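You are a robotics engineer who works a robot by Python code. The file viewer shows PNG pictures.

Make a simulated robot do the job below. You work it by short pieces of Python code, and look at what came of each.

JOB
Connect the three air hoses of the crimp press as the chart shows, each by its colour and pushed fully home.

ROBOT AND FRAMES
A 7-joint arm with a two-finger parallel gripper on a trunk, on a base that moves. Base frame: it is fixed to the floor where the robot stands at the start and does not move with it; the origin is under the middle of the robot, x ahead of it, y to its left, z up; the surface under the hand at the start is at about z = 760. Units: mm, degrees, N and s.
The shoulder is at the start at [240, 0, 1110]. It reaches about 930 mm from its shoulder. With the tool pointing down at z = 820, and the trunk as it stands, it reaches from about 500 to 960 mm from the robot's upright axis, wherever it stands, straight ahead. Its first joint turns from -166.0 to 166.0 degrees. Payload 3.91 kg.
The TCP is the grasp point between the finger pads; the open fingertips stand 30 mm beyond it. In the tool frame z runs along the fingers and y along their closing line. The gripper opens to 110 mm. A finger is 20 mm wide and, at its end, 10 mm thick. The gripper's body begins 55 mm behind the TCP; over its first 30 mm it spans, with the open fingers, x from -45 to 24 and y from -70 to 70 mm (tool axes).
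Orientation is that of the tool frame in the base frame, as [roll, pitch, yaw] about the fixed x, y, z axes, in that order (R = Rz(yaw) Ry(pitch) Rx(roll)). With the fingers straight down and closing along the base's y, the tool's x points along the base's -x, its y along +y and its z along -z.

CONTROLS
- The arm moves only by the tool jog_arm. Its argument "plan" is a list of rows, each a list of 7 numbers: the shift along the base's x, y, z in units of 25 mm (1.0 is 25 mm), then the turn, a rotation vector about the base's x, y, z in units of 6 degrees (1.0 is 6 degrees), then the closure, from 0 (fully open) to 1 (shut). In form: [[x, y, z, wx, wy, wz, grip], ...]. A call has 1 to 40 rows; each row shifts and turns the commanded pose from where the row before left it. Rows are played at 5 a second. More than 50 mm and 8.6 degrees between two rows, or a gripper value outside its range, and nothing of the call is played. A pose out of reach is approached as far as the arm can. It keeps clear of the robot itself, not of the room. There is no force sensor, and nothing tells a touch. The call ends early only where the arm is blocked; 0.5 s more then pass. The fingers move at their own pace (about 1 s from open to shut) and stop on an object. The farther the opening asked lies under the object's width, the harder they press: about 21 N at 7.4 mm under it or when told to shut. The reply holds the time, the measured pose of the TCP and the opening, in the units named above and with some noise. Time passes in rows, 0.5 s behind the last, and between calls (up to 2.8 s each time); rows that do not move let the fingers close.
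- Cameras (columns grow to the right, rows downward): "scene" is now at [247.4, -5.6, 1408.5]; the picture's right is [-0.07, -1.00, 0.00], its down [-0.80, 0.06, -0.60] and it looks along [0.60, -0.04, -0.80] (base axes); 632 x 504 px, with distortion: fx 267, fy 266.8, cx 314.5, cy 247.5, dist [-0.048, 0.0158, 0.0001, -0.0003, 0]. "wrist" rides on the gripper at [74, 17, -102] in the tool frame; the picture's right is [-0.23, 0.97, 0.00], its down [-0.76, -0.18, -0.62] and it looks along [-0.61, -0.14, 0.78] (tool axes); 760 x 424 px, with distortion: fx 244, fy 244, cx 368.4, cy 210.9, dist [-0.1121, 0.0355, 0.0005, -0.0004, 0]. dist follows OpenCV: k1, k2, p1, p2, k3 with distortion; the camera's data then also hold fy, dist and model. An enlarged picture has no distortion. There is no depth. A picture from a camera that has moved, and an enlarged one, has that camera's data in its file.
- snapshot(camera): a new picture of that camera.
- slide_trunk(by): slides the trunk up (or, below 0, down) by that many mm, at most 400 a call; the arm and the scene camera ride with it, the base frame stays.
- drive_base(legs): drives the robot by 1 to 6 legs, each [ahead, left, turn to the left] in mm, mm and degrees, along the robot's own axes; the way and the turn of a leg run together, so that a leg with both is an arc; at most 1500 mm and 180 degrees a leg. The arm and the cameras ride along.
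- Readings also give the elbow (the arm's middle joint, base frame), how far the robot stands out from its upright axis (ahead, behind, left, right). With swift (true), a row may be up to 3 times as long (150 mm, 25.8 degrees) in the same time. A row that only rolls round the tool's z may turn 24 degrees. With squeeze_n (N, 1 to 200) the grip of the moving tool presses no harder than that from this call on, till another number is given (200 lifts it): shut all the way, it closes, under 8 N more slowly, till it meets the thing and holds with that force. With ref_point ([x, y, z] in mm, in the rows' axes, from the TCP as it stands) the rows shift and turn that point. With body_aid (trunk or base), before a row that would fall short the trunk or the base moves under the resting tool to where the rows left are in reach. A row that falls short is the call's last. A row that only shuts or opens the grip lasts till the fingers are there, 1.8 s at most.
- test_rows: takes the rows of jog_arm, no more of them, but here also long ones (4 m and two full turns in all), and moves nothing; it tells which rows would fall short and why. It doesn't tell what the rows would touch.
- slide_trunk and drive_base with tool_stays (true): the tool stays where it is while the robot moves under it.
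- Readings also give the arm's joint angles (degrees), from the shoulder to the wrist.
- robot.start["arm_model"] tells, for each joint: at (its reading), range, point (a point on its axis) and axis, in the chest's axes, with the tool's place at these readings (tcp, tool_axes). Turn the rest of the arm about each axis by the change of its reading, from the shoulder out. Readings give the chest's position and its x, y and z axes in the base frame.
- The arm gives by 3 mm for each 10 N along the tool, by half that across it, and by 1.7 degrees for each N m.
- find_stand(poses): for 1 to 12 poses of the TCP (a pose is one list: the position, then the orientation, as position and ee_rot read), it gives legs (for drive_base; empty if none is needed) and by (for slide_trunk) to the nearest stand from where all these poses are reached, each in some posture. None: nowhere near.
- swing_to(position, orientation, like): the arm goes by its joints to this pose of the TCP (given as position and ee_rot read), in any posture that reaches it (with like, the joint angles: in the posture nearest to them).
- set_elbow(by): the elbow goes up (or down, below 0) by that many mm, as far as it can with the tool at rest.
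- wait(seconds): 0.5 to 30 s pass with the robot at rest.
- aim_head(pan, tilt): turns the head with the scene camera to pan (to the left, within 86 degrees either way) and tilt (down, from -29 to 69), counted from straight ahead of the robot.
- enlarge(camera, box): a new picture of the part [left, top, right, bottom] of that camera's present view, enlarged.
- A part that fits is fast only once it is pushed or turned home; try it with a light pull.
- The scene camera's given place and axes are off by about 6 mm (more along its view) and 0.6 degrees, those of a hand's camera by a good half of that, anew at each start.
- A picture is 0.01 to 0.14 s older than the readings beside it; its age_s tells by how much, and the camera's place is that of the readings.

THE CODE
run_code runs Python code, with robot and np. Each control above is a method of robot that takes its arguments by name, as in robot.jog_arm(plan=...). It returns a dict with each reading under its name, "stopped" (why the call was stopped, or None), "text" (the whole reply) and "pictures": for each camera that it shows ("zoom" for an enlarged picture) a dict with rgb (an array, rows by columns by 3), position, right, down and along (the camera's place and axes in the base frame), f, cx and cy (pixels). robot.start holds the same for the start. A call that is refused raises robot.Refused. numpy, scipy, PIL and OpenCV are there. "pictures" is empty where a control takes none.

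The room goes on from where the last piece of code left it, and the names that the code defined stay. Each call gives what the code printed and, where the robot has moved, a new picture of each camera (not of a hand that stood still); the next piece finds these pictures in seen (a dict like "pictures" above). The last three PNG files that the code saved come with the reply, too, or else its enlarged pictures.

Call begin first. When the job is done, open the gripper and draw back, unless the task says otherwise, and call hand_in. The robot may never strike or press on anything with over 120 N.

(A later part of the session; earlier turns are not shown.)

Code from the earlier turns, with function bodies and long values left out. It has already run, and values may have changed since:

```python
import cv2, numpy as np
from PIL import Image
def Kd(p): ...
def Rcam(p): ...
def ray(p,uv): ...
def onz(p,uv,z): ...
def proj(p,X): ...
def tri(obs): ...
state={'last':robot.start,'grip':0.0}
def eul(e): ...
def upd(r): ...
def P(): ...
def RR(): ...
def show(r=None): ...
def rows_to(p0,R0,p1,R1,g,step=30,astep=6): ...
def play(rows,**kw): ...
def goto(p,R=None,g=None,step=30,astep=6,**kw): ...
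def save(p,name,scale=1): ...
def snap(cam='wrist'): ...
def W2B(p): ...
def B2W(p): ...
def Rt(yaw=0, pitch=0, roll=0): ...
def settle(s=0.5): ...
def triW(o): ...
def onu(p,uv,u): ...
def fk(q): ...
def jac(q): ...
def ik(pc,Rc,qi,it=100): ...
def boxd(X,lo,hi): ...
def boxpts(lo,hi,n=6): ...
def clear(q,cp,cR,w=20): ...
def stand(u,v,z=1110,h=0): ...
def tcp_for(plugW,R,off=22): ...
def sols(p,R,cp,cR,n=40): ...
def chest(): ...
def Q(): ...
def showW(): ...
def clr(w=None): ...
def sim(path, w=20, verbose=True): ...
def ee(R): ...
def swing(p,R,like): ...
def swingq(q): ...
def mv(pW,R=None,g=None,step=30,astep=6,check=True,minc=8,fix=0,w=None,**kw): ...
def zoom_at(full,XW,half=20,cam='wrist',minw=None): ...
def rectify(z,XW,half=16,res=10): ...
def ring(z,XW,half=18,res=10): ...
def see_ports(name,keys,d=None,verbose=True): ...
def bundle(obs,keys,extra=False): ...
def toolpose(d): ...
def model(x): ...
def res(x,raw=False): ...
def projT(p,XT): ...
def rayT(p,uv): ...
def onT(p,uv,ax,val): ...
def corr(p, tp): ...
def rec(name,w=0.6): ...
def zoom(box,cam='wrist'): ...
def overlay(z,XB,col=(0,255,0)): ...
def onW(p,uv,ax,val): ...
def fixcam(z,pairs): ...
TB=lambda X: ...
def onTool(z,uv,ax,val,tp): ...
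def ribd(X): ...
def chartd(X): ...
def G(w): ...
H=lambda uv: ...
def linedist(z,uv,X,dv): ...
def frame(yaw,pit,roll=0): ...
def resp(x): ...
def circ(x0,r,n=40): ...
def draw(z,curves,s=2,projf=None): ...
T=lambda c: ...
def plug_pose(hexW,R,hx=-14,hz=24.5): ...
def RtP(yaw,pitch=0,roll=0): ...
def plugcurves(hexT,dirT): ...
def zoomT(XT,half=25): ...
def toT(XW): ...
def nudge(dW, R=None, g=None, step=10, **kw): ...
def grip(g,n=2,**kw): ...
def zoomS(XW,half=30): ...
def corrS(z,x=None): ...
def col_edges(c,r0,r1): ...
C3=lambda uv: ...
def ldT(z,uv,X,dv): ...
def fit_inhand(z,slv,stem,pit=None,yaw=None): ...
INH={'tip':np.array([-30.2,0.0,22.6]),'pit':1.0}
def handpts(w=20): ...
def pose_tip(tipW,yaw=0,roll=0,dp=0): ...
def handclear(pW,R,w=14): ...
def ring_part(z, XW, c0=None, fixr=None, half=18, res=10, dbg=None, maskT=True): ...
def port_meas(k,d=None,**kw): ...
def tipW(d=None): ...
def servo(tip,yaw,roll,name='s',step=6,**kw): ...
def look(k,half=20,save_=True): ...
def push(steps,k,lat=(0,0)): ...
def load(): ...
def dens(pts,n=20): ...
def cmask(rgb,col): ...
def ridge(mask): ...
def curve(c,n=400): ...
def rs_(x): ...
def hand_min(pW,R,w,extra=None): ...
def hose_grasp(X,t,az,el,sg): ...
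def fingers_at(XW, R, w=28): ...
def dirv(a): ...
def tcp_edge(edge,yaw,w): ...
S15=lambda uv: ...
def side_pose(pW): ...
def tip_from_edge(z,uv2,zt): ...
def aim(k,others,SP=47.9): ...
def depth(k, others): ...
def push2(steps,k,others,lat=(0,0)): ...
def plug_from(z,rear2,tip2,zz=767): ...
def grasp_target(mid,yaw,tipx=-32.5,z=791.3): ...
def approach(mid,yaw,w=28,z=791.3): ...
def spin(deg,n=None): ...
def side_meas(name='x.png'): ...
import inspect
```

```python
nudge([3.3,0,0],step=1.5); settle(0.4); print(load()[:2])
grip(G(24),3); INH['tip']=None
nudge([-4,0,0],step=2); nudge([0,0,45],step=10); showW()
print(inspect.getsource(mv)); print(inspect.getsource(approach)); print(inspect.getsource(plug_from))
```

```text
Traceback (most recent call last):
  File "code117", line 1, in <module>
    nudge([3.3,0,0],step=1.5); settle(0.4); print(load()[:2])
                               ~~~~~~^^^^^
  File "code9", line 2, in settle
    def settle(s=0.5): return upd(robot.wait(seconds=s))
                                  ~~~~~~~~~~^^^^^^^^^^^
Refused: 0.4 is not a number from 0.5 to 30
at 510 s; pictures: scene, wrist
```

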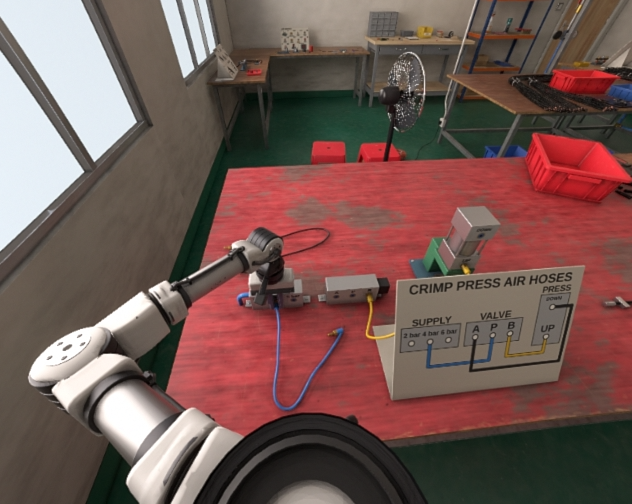

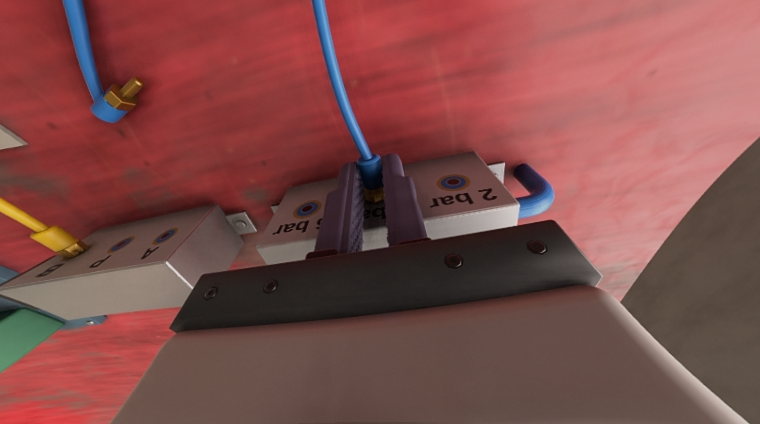

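```python
settle(0.5); print(load()[:2])
grip(G(24),3); INH['tip']=None
nudge([-4,0,0],step=2); nudge([0,0,45],step=10); showW()
d=rec('afterb4')
```

```text
('tilt', array([ 1.6, -1.6]))
t 514.3 W [728.61 360.7  869.8 ] rotW [ 3.3  -0.5  -0.27] w 23.8 q [-64.9  81.7  96.2 110.7 -82.8 -89.  -46.4] elbW [ 469.02  602.   1099.9 ] chz 1154.5 
at 515 s; pictures: scene, wrist
```

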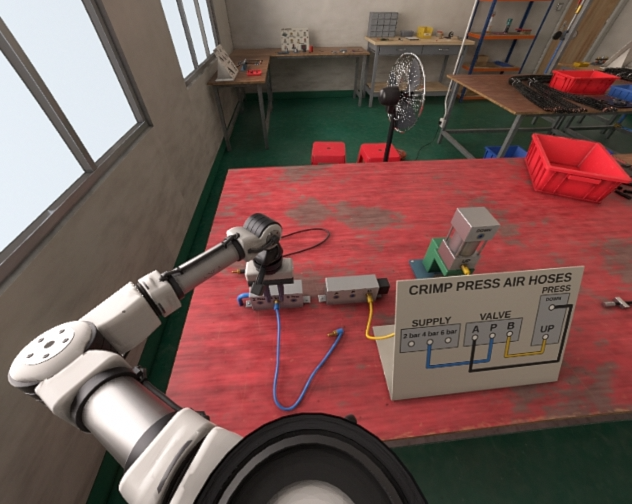

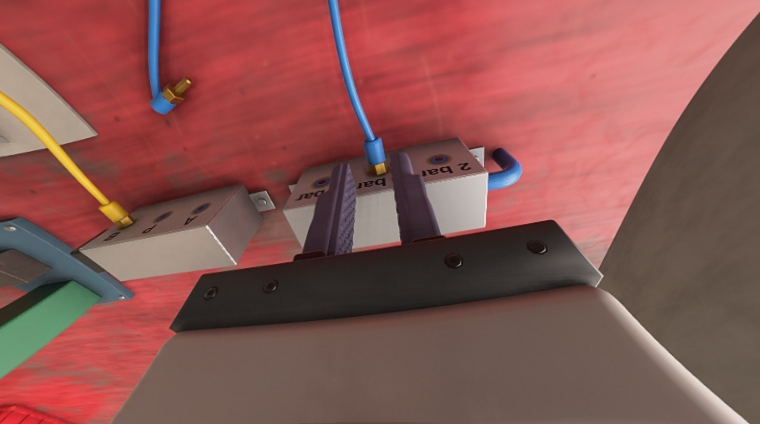

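```python
d=state['view']
z1=zoom_at(d['full'],[660,205,770],35); save(z1,'x.png',2)
zs=zoomS([660,205,770],40); save(zs,'y.png',2)
zs2=zoomS([600,260,770],220); save(zs2,'z.png',2)
print(z1['rgb'].shape,zs['rgb'].shape)
```

```text
(422, 760, 3) (504, 632, 3)
at 515 s; pictures: x.png, y.png, z.png
```

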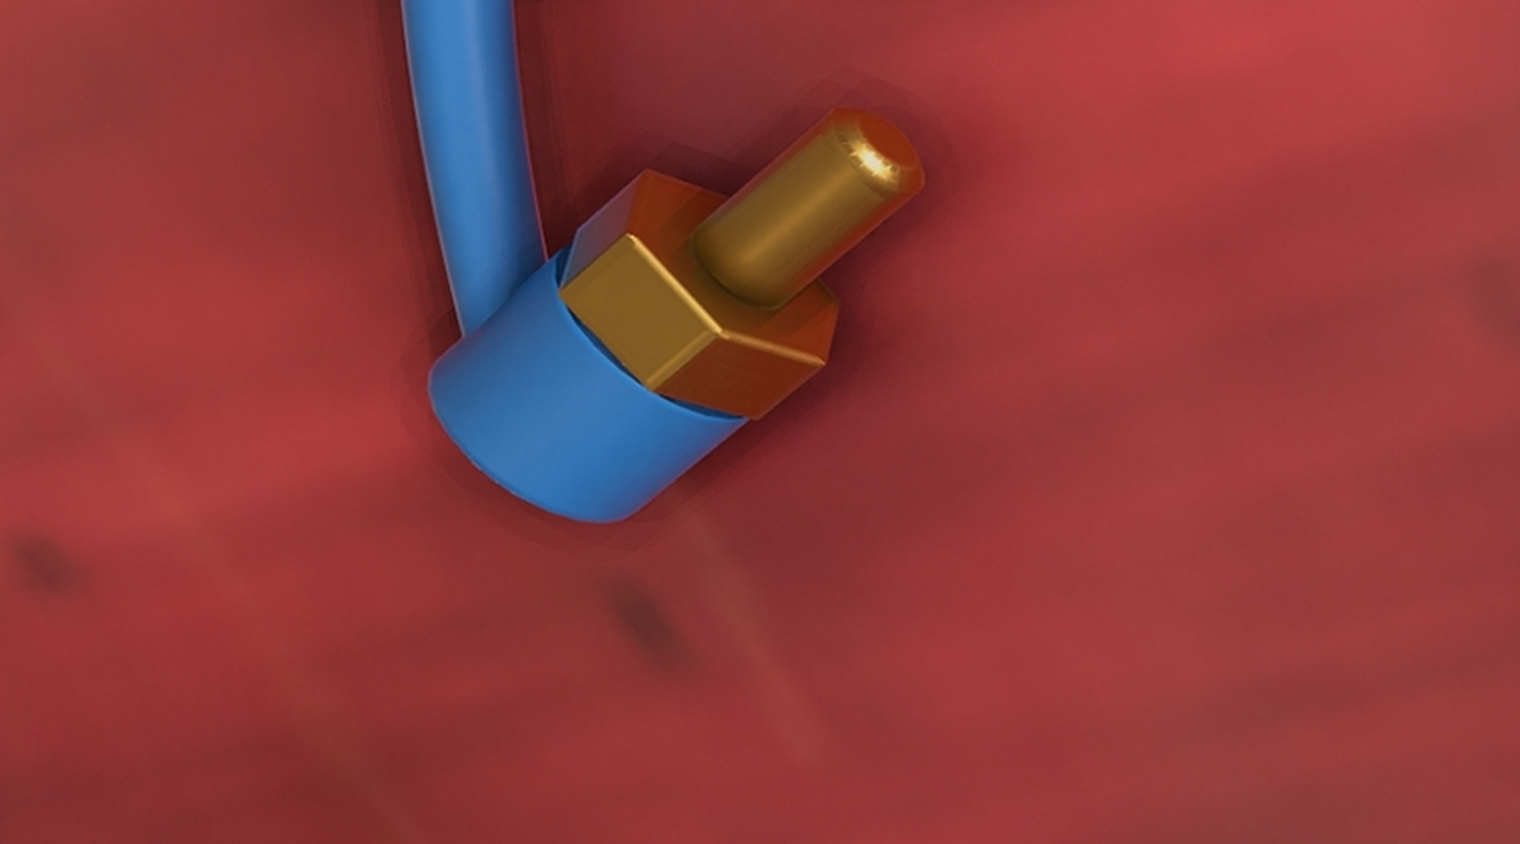

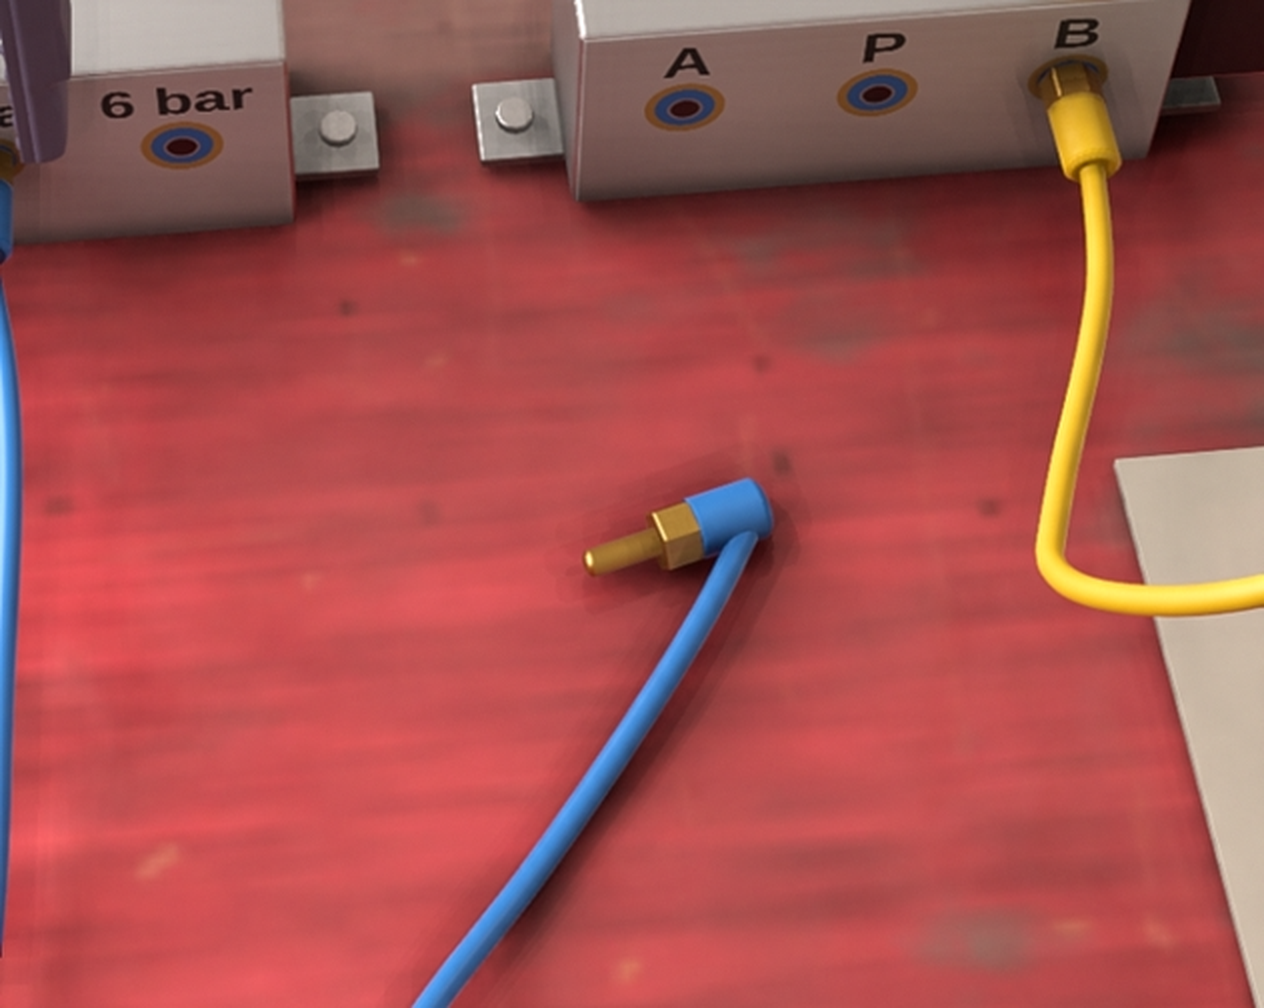

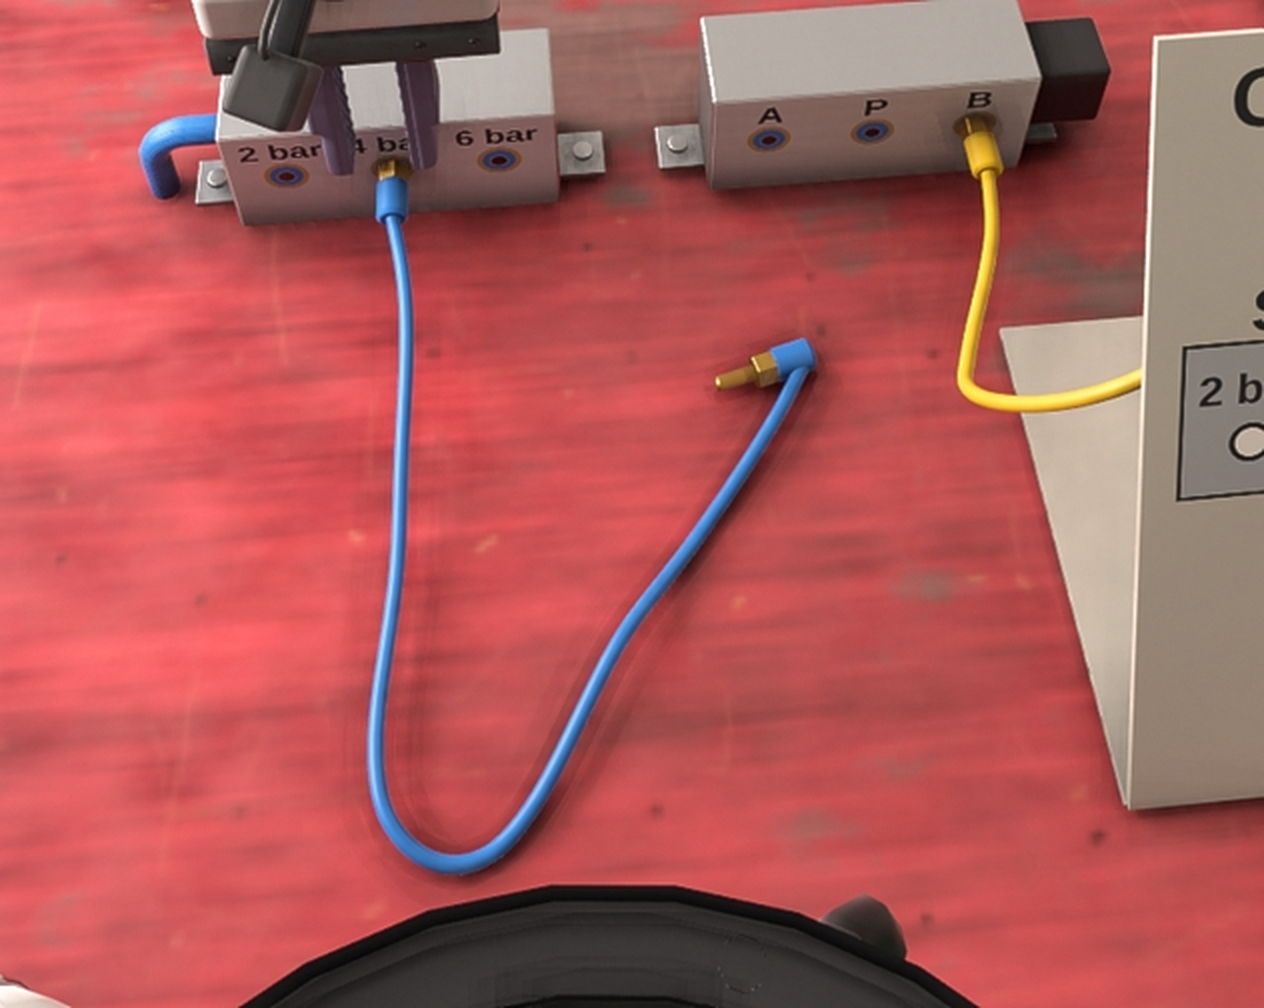

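```python
zc=corrS(zs)
zw=zoom_at(d['full'],[630,205,765],60); save(zw,'x.png',2)
for uv in [(748,535),(715,595),(680,655),(640,720),(600,780),(520,890),(432,1000)]:
    print(uv,onW(zc,H(uv),2,763),onW(zc,H(uv),2,770))
print(onW(zc,H((765,505)),2,767),onW(zc,H((587,563)),2,767))
for uv in [(458,0),(470,150),(495,290)]: print(uv,onW(z1,H(uv),2,763),onW(z1,H(uv),2,770))
print(onW(z1,H((535,435)),2,767),onW(z1,H((885,143)),2,767))
```

```text
(748, 535) [651.03 184.2  763.  ] [647.56 185.21 770.  ]
(715, 595) [637.05 194.07 763.  ] [633.72 194.98 770.  ]
(680, 655) [623.49 204.11 763.  ] [620.3  204.92 770.  ]
(640, 720) [609.26 215.15 763.  ] [606.22 215.85 770.  ]
(600, 780) [596.55 225.73 763.  ] [593.64 226.33 770.  ]
(520, 890) [574.25 245.85 763.  ] [571.56 246.24 770.  ]
(432, 1000) [553.13 266.7  763.  ] [550.65 266.88 770.  ]
[656.14 179.65 767.  ] [645.4  222.93 767.  ]
(458, 0) [630.67 197.86 763.  ] [631.7  203.75 770.  ]
(470, 150) [638.92 191.27 763.  ] [639.68 197.38 770.  ]
(495, 290) [647.34 185.81 763.  ] [647.82 192.1  770.  ]
[656.95 184.61 767.  ] [646.11 225.45 767.  ]
at 515 s; pictures: x.png
```

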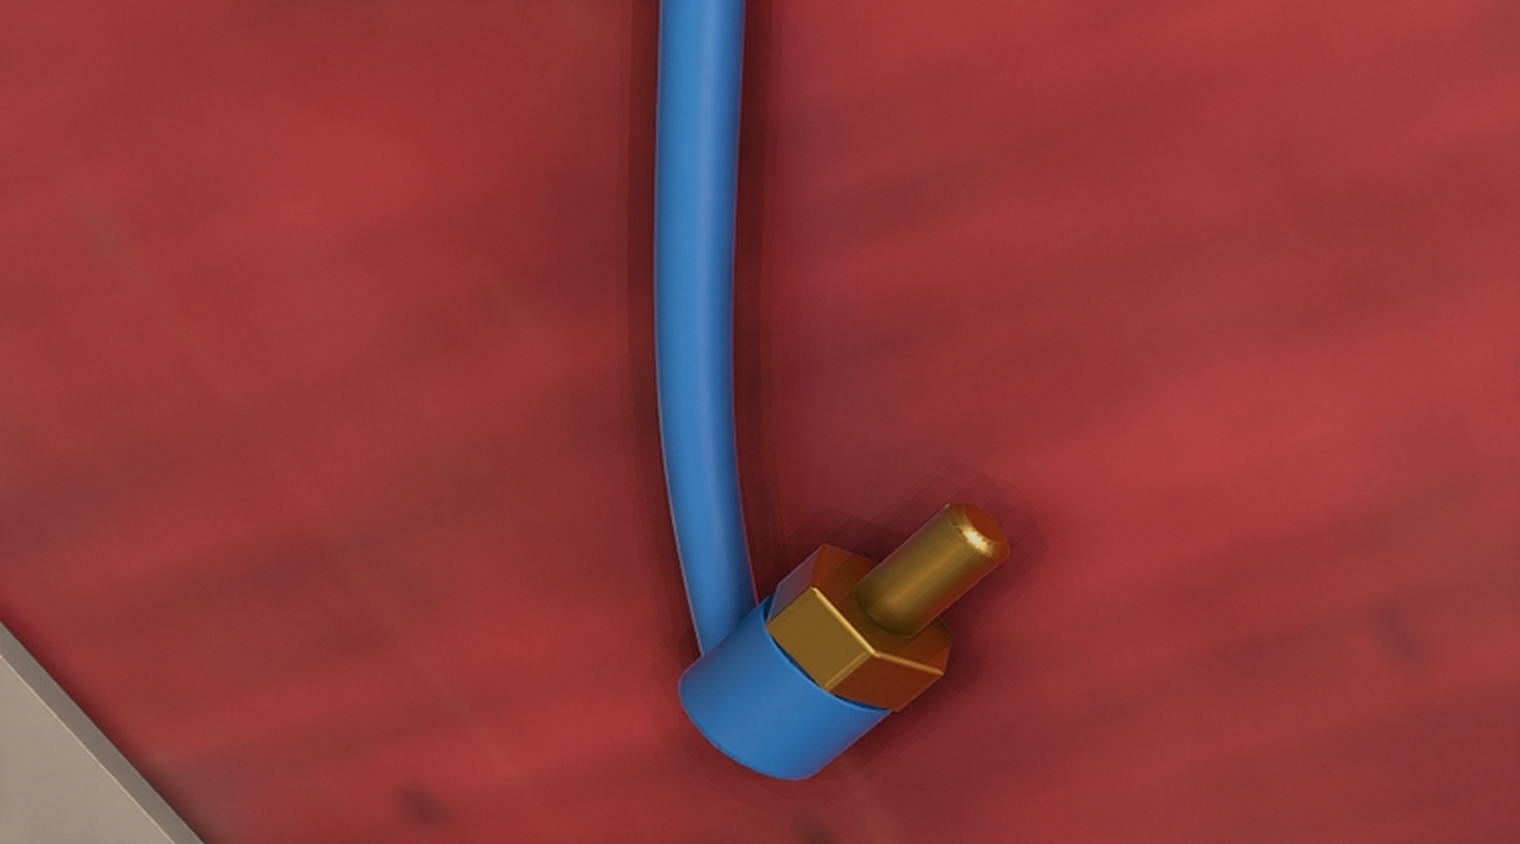

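```python
mv([690,330,885],Rt(0),g=G(18),w=18)
mv([612,213.5,835],Rt(-38),w=18)
d=rec('s'); showW()
nudge(np.array([612,213.5,800])-B2W(d['tp'][0]),step=10); d=rec('s'); showW(); print(B2W(d['tp'][0]))
zz=zoomT([-8,0,28],30); save(zz,'x.png',2)
```

```text
t 518.3 W [611.82 215.13 835.3 ] rotW [ -0.1   0.3 -37.9] w 17.8 q [-54.9  79.7 105.9 132.7 -71.4 -85.8 -42.2] elbW [ 516.4   562.07 1078.6 ] chz 1151.8 
t 520.1 W [611.76 212.38 799.9 ] rotW [ -0.1   0.3 -37.9] w 17.8 q [-54.3  77.  110.4 130.2 -66.6 -83.7 -41.8] elbW [ 516.02  553.75 1059.5 ] chz 1151.8 
[611.82 212.56 799.24]
at 520 s; pictures: scene, wrist, x.png
```

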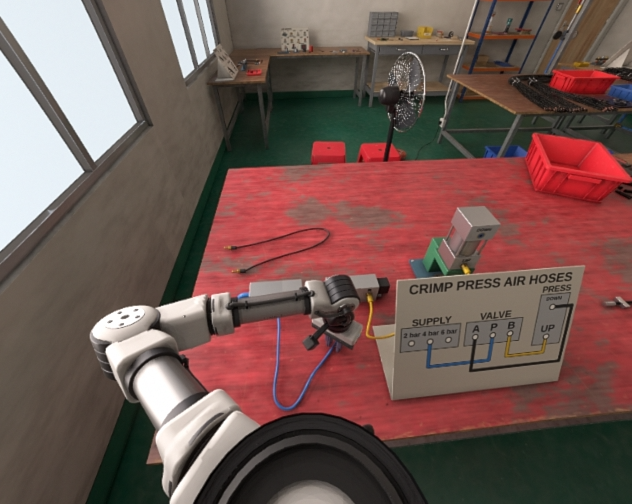

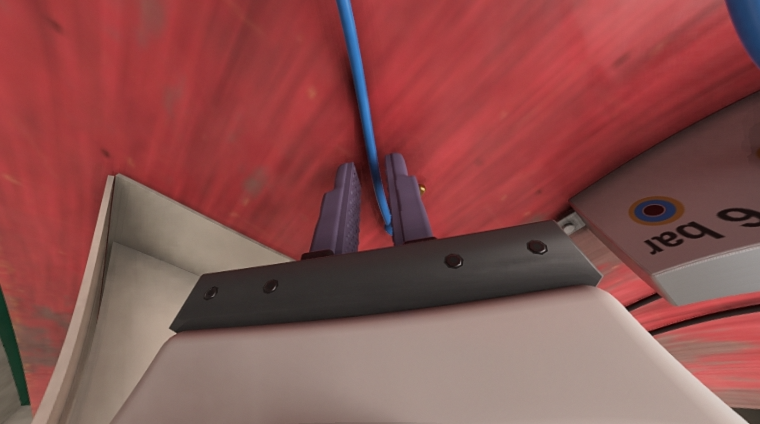

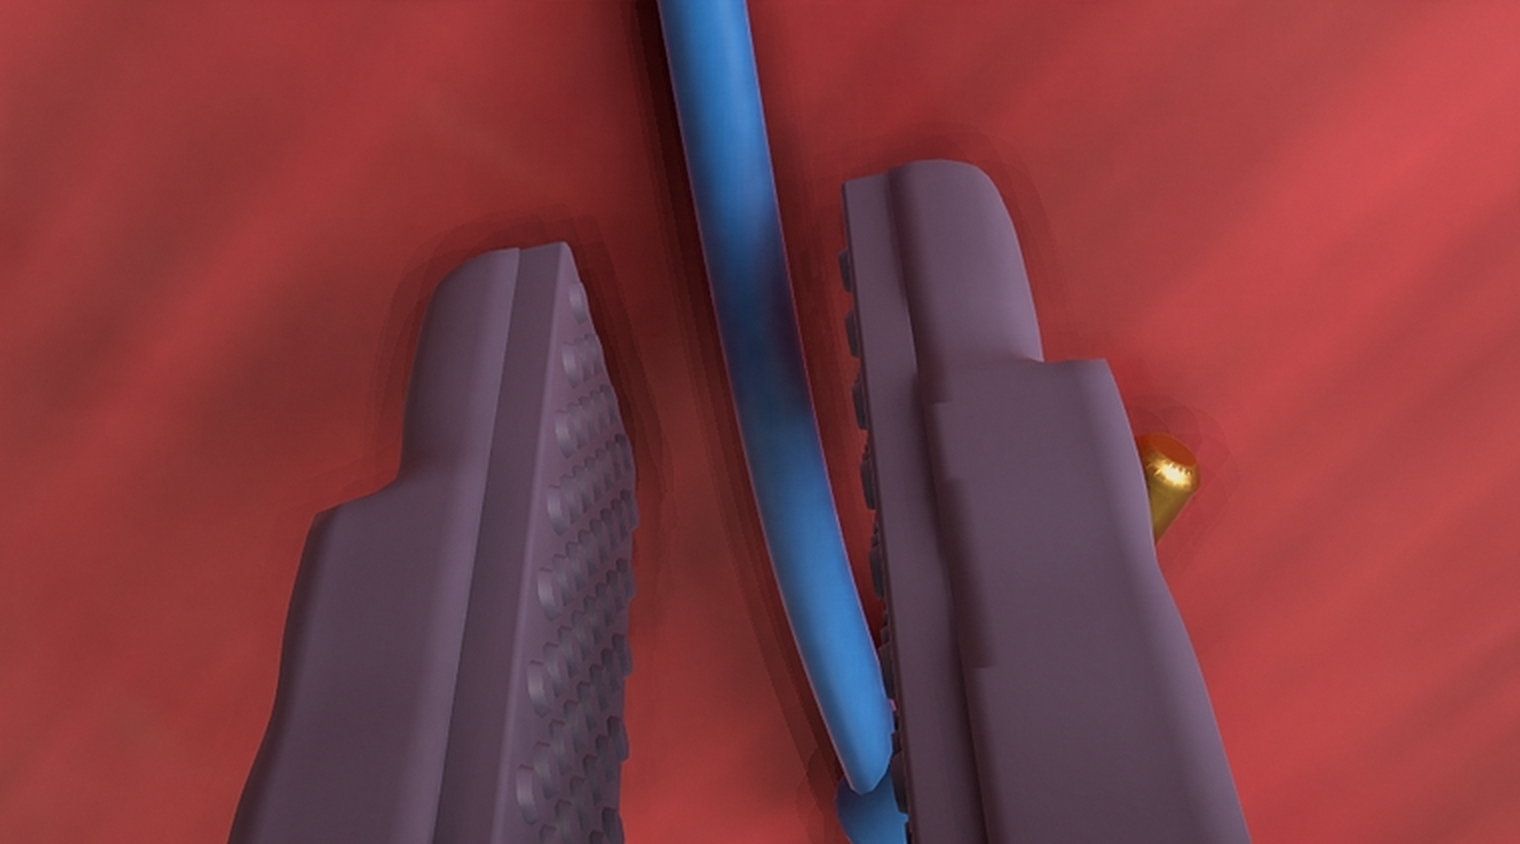

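```python
nudge([0,0.5,-8.0],step=4); d=rec('s'); print(B2W(d['tp'][0]))
grip(1.0,5,squeeze_n=15); showW()
nudge([22,-17,62],step=8); settle(1.5); d=rec('s'); showW()
zs=zoomS([650,190,800],70); save(zs,'y.png',2)
```

```text
[611.32 214.16 790.63]
t 524.0 W [610.4  214.67 790.6 ] rotW [  0.    0.4 -38. ] w 5.7 q [-54.5  76.4 111.5 129.6 -65.5 -83.1 -41.6] elbW [ 512.69  555.63 1054.8 ] chz 1151.8 
t 528.5 W [632.24 197.   853.6 ] rotW [ -0.1   0.3 -38. ] w 5.7 q [-50.7  80.  101.5 129.2 -74.7 -87.9 -42.1] elbW [ 537.76  543.61 1084.1 ] chz 1152.1
at 529 s; pictures: scene, wrist, y.png
```

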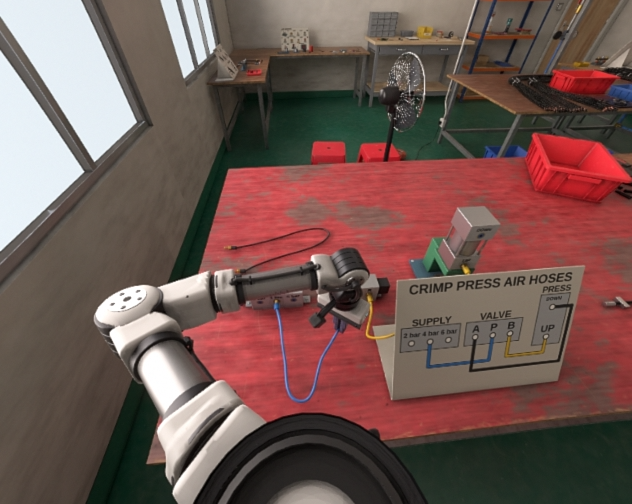

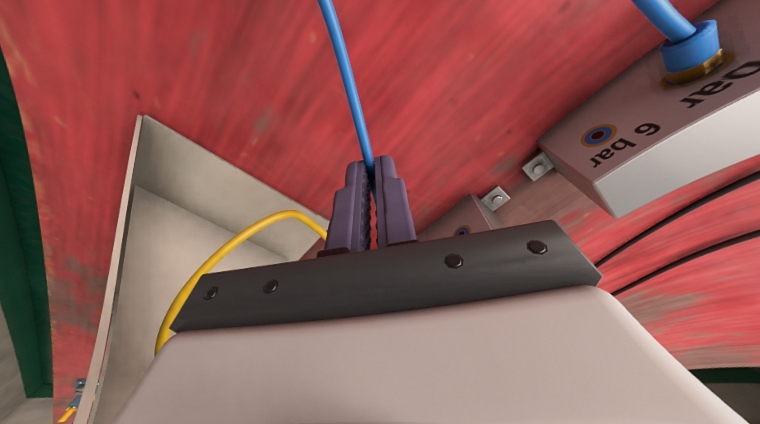

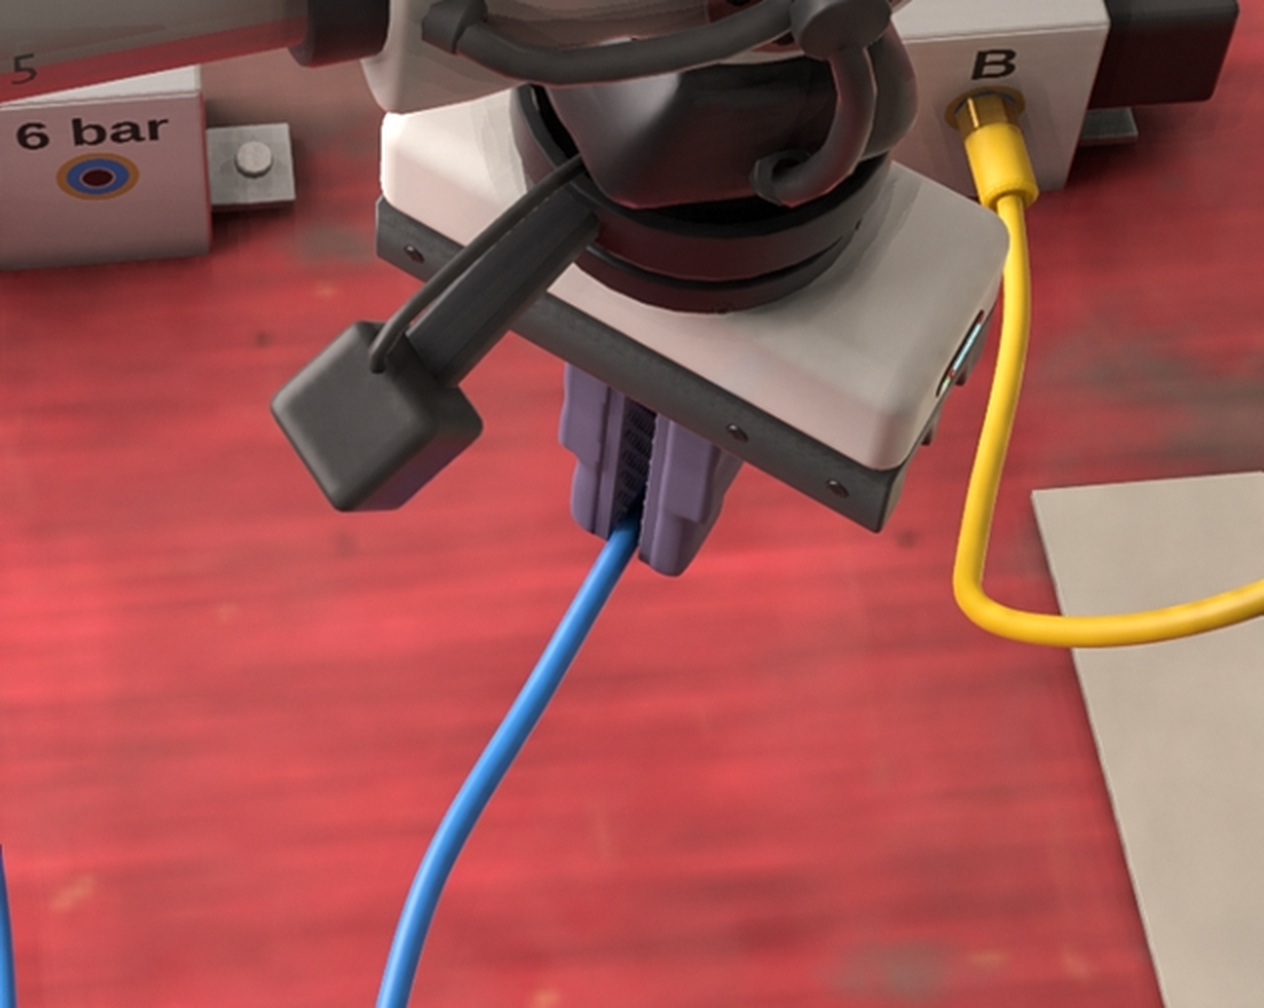

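```python
tdir=np.array([-np.cos(np.radians(-30)),-np.sin(np.radians(-30)),0])
for a,b in [(4,10),(14,12),(14,15),(12,23)]:
    nudge(tdir*a+[0,0,-b],step=4)
d=rec('s'); showW()
zz=zoomT([-30,0,25],35); save(zz,'x.png',2)
zs=zoomS([640,200,770],70); save(zs,'y.png',2)
```

```text
t 537.9 W [595.62 219.48 793.1 ] rotW [ -0.1   0.3 -38.1] w 5.7 q [-56.3  76.9 112.6 132.7 -64.6 -83.3 -42.9] elbW [ 504.91  563.84 1060.3 ] chz 1151.9
at 538 s; pictures: scene, wrist, x.png, y.png
```

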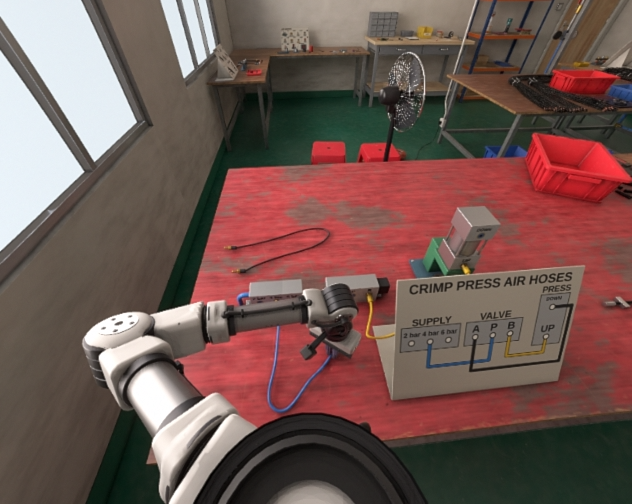

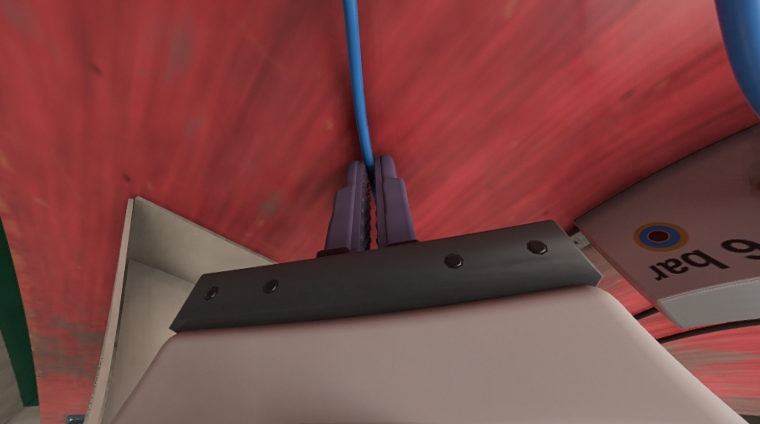

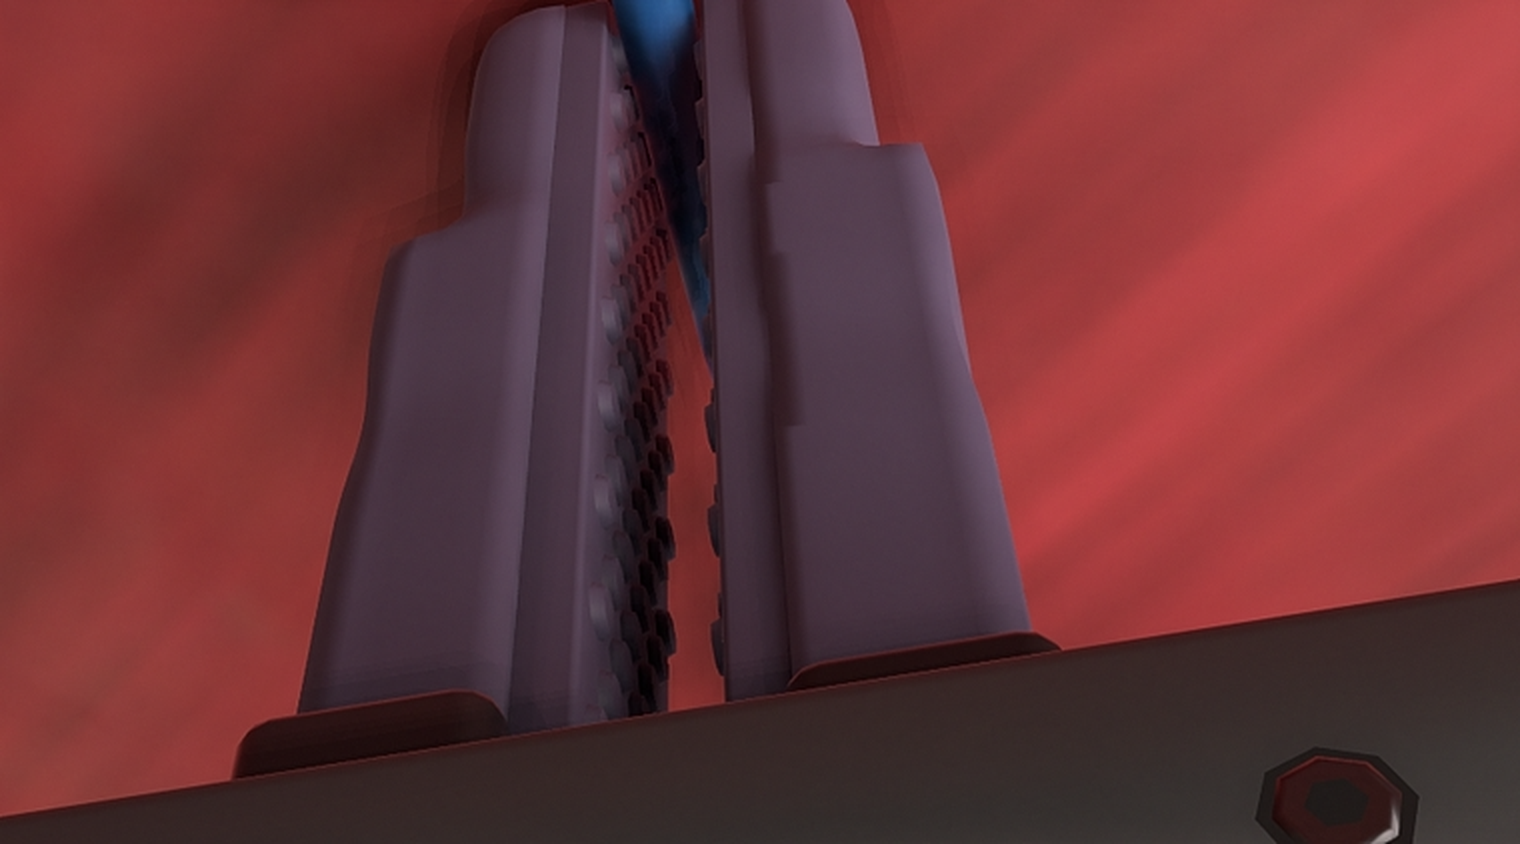

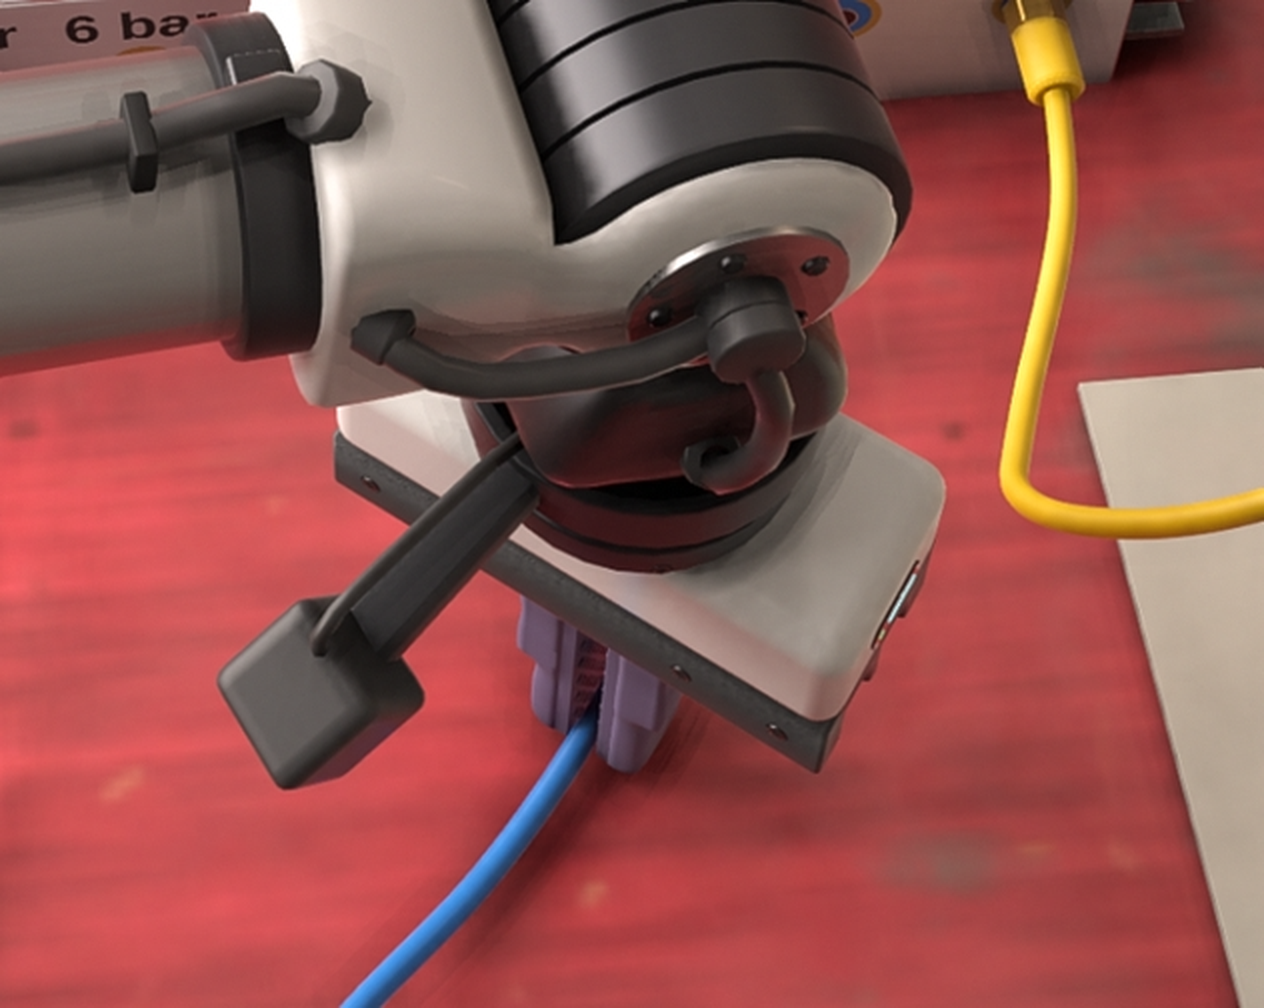

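```python
nudge([0,0,-1.0],step=2)
grip(G(10),4); d=rec('s',1.0); showW()
grip(G(22),4); d=rec('s',1.0); showW()
zz=zoomT([-30,0,25],35); save(zz,'x.png',2)
```

```text
t 540.7 W [594.77 220.47 792.4 ] rotW [ -0.1   0.4 -38. ] w 10.5 q [-56.3  76.8 112.8 132.6 -64.5 -83.2 -42.9] elbW [ 504.91  563.84 1060.3 ] chz 1151.9 
t 543.1 W [594.68 220.44 792.4 ] rotW [ -0.1   0.4 -38. ] w 22.2 q [-56.3  76.8 112.8 132.7 -64.5 -83.2 -42.9] elbW [ 504.91  563.84 1060.3 ] chz 1151.9
at 543 s; pictures: scene, wrist, x.png
```

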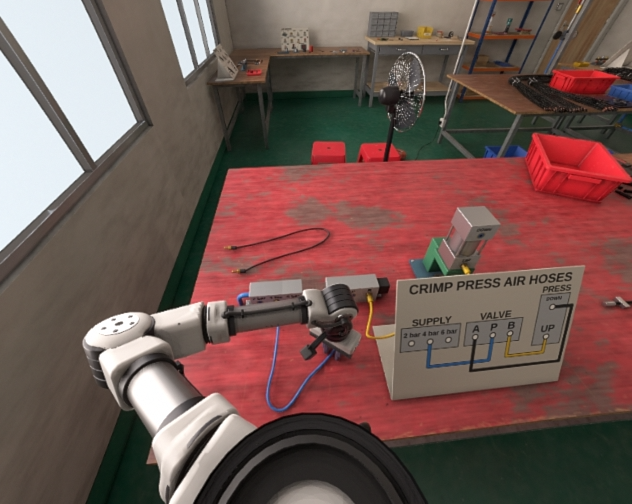

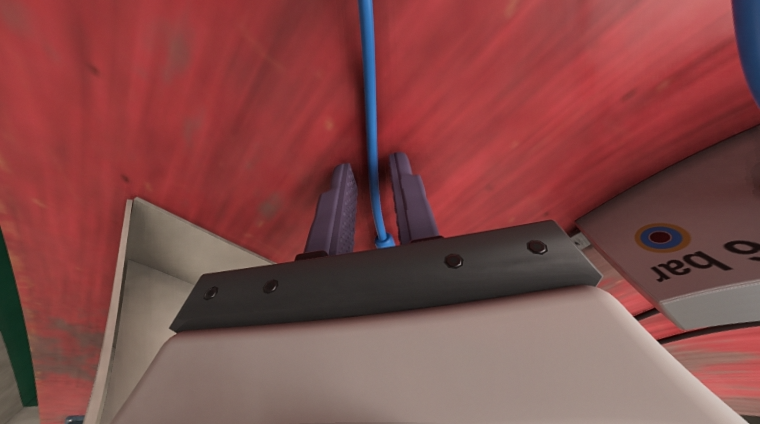

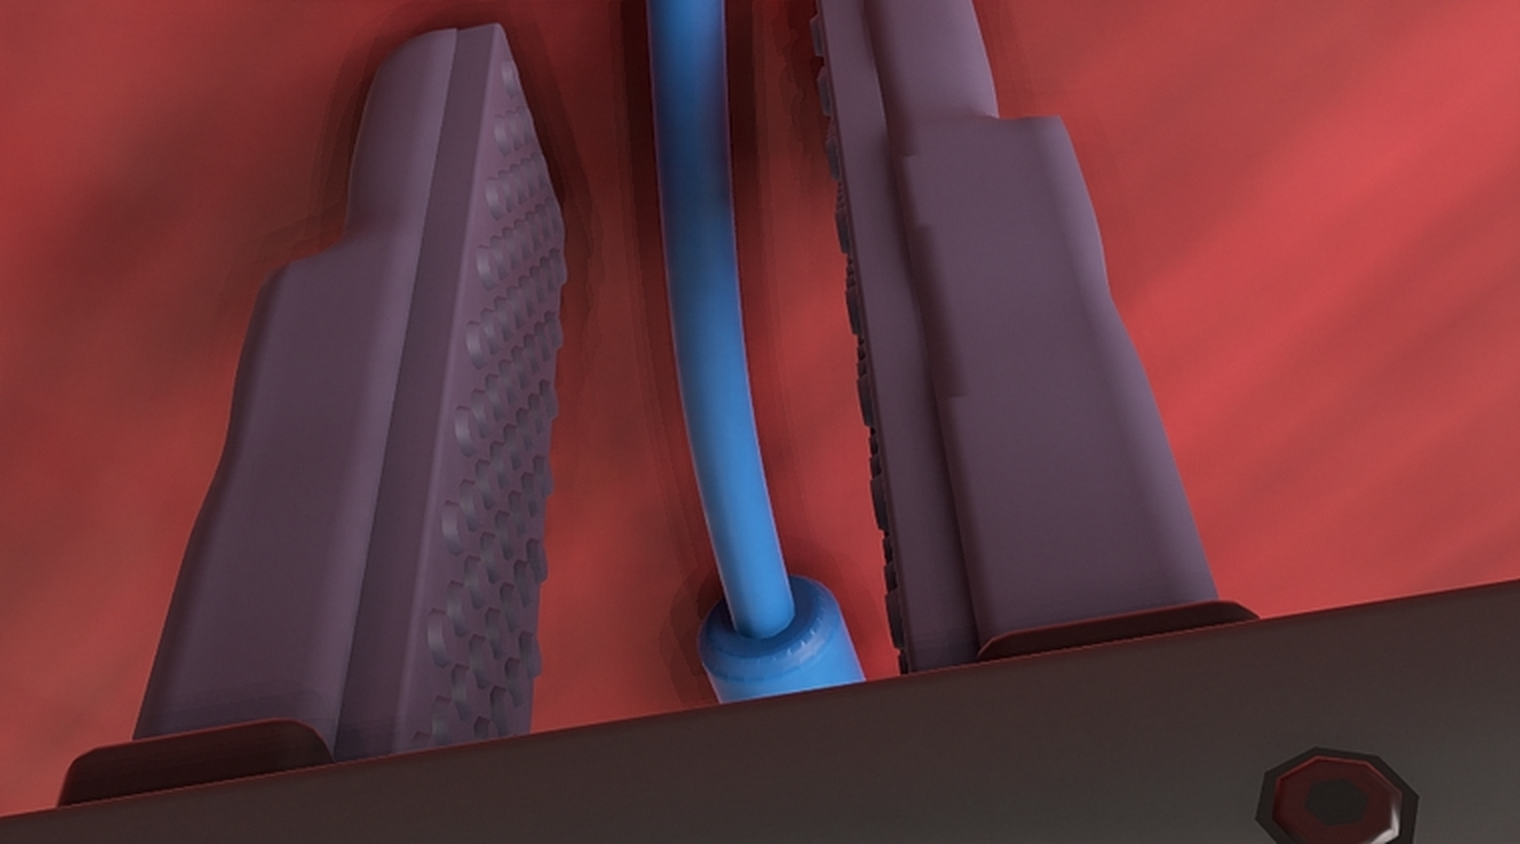

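```python
rear=onW(zz,H((768,622)),2,767); print(rear)
grip(G(28),2,squeeze_n=200)
p=rear-dirv(-33)*14; p[2]=793
nudge(p-B2W(d['tp'][0]),step=8); d=rec('s'); showW()
zz=zoomT([-30,0,25],28); save(zz,'x.png',2)
```

```text
[635.   183.46 767.  ]
t 546.1 W [622.43 190.91 794.1 ] rotW [  0.    0.5 -38. ] w 28.5 q [-49.9  76.2 109.4 127.2 -67.  -83.8 -43.1] elbW [ 534.53  537.33 1051.7 ] chz 1150.1
at 546 s; pictures: scene, wrist, x.png
```

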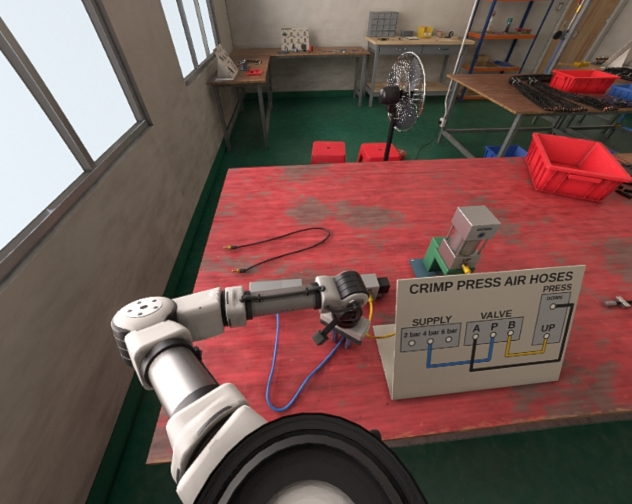

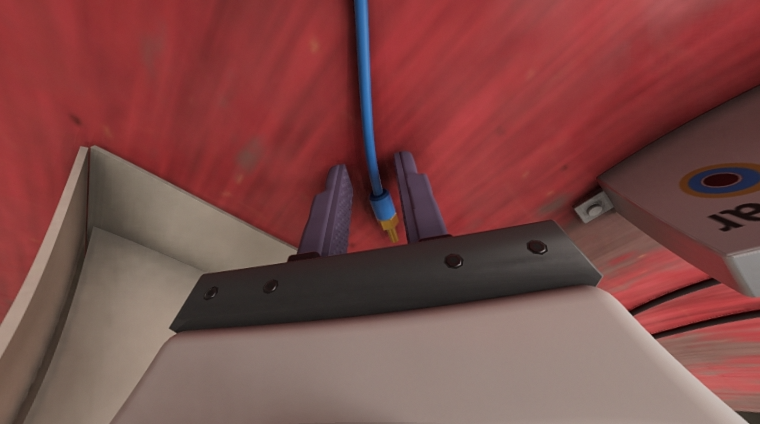

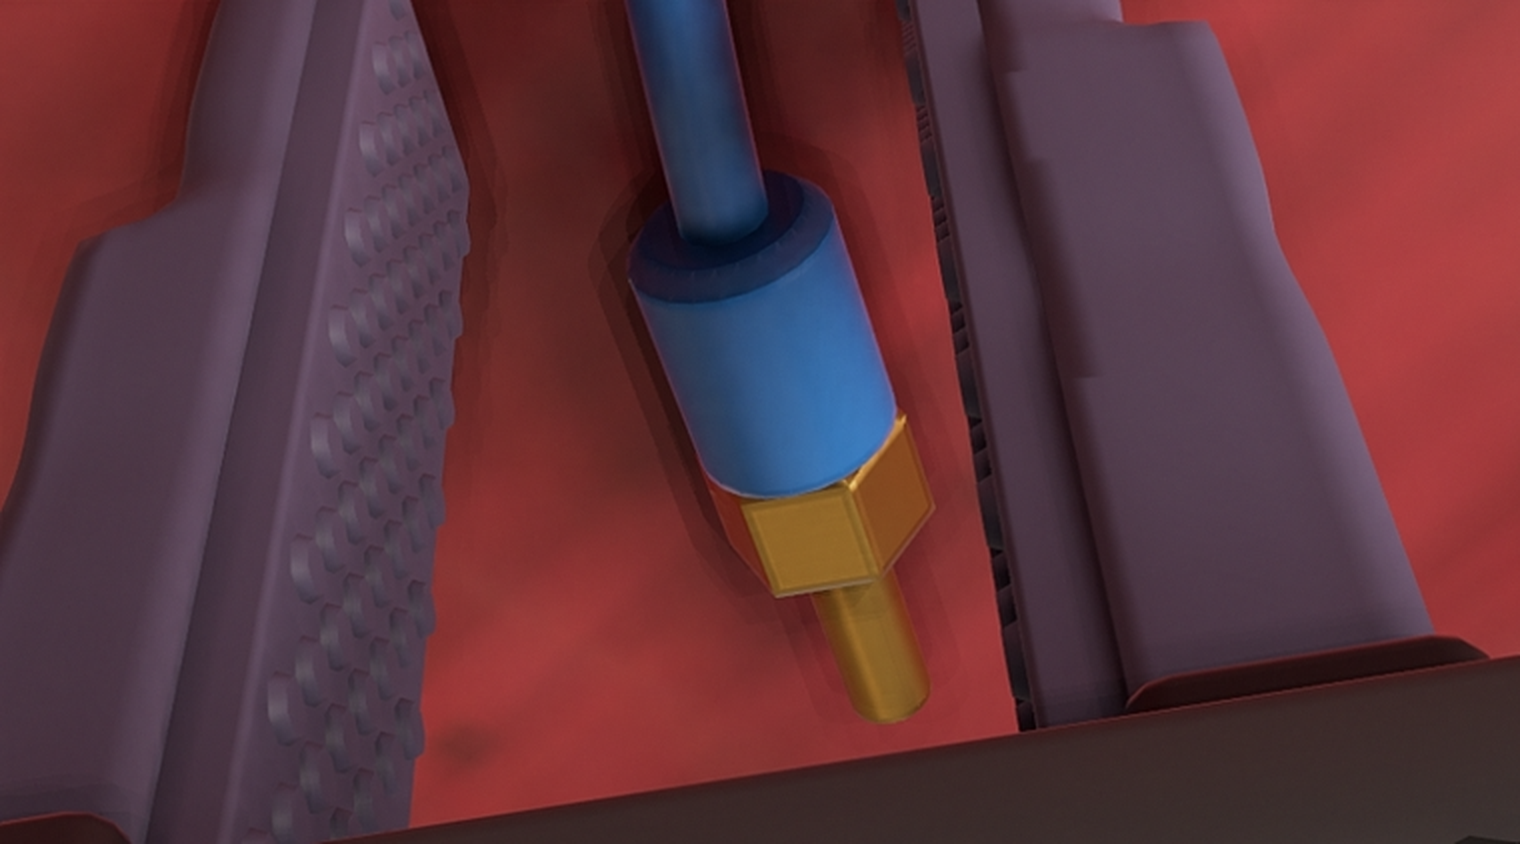

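```python
mid,yaw=plug_from(zz,(730,228),(892,700))
p=grasp_target(mid,yaw); R=Rt(yaw)
nudge(p+[0,0,2.0]-B2W(d['tp'][0]),R*d['tp'][1].inv()*RR(),step=6); d=rec('s'); showW(); print(p,B2W(d['tp'][0]),clr())
zz=zoomT([-8,0,24],25);Image.fromarray(draw(zz,plugcurves([-14.5,0,B2W(d['tp'][0])[2]-767],[-1,0,0]),projf=projT)).save('x.png')
```

```text
rear [635.2  183.44 767.  ] tip [672.27 158.56 767.  ] len 44.640409592295235 yaw -33.86993194788091
t 548.1 W [646.17 175.53 794.2 ] rotW [  0.2  -0.1 -34.2] w 28.5 q [-46.6  74.9 106.7 122.3 -68.6 -84.5 -45. ] elbW [ 546.41  519.29 1047.5 ] chz 1150.1 
[645.43 176.57 791.3 ] [646.07 175.94 794.21] {'upper': ('table', 229), 'fore': ('chart', 31), 'wrist': ('chart', 34), 'body': ('valve', 28), 'cam': ('chart', 112), 'fing': ('table', 4)}
at 548 s; pictures: scene, wrist, x.png
```

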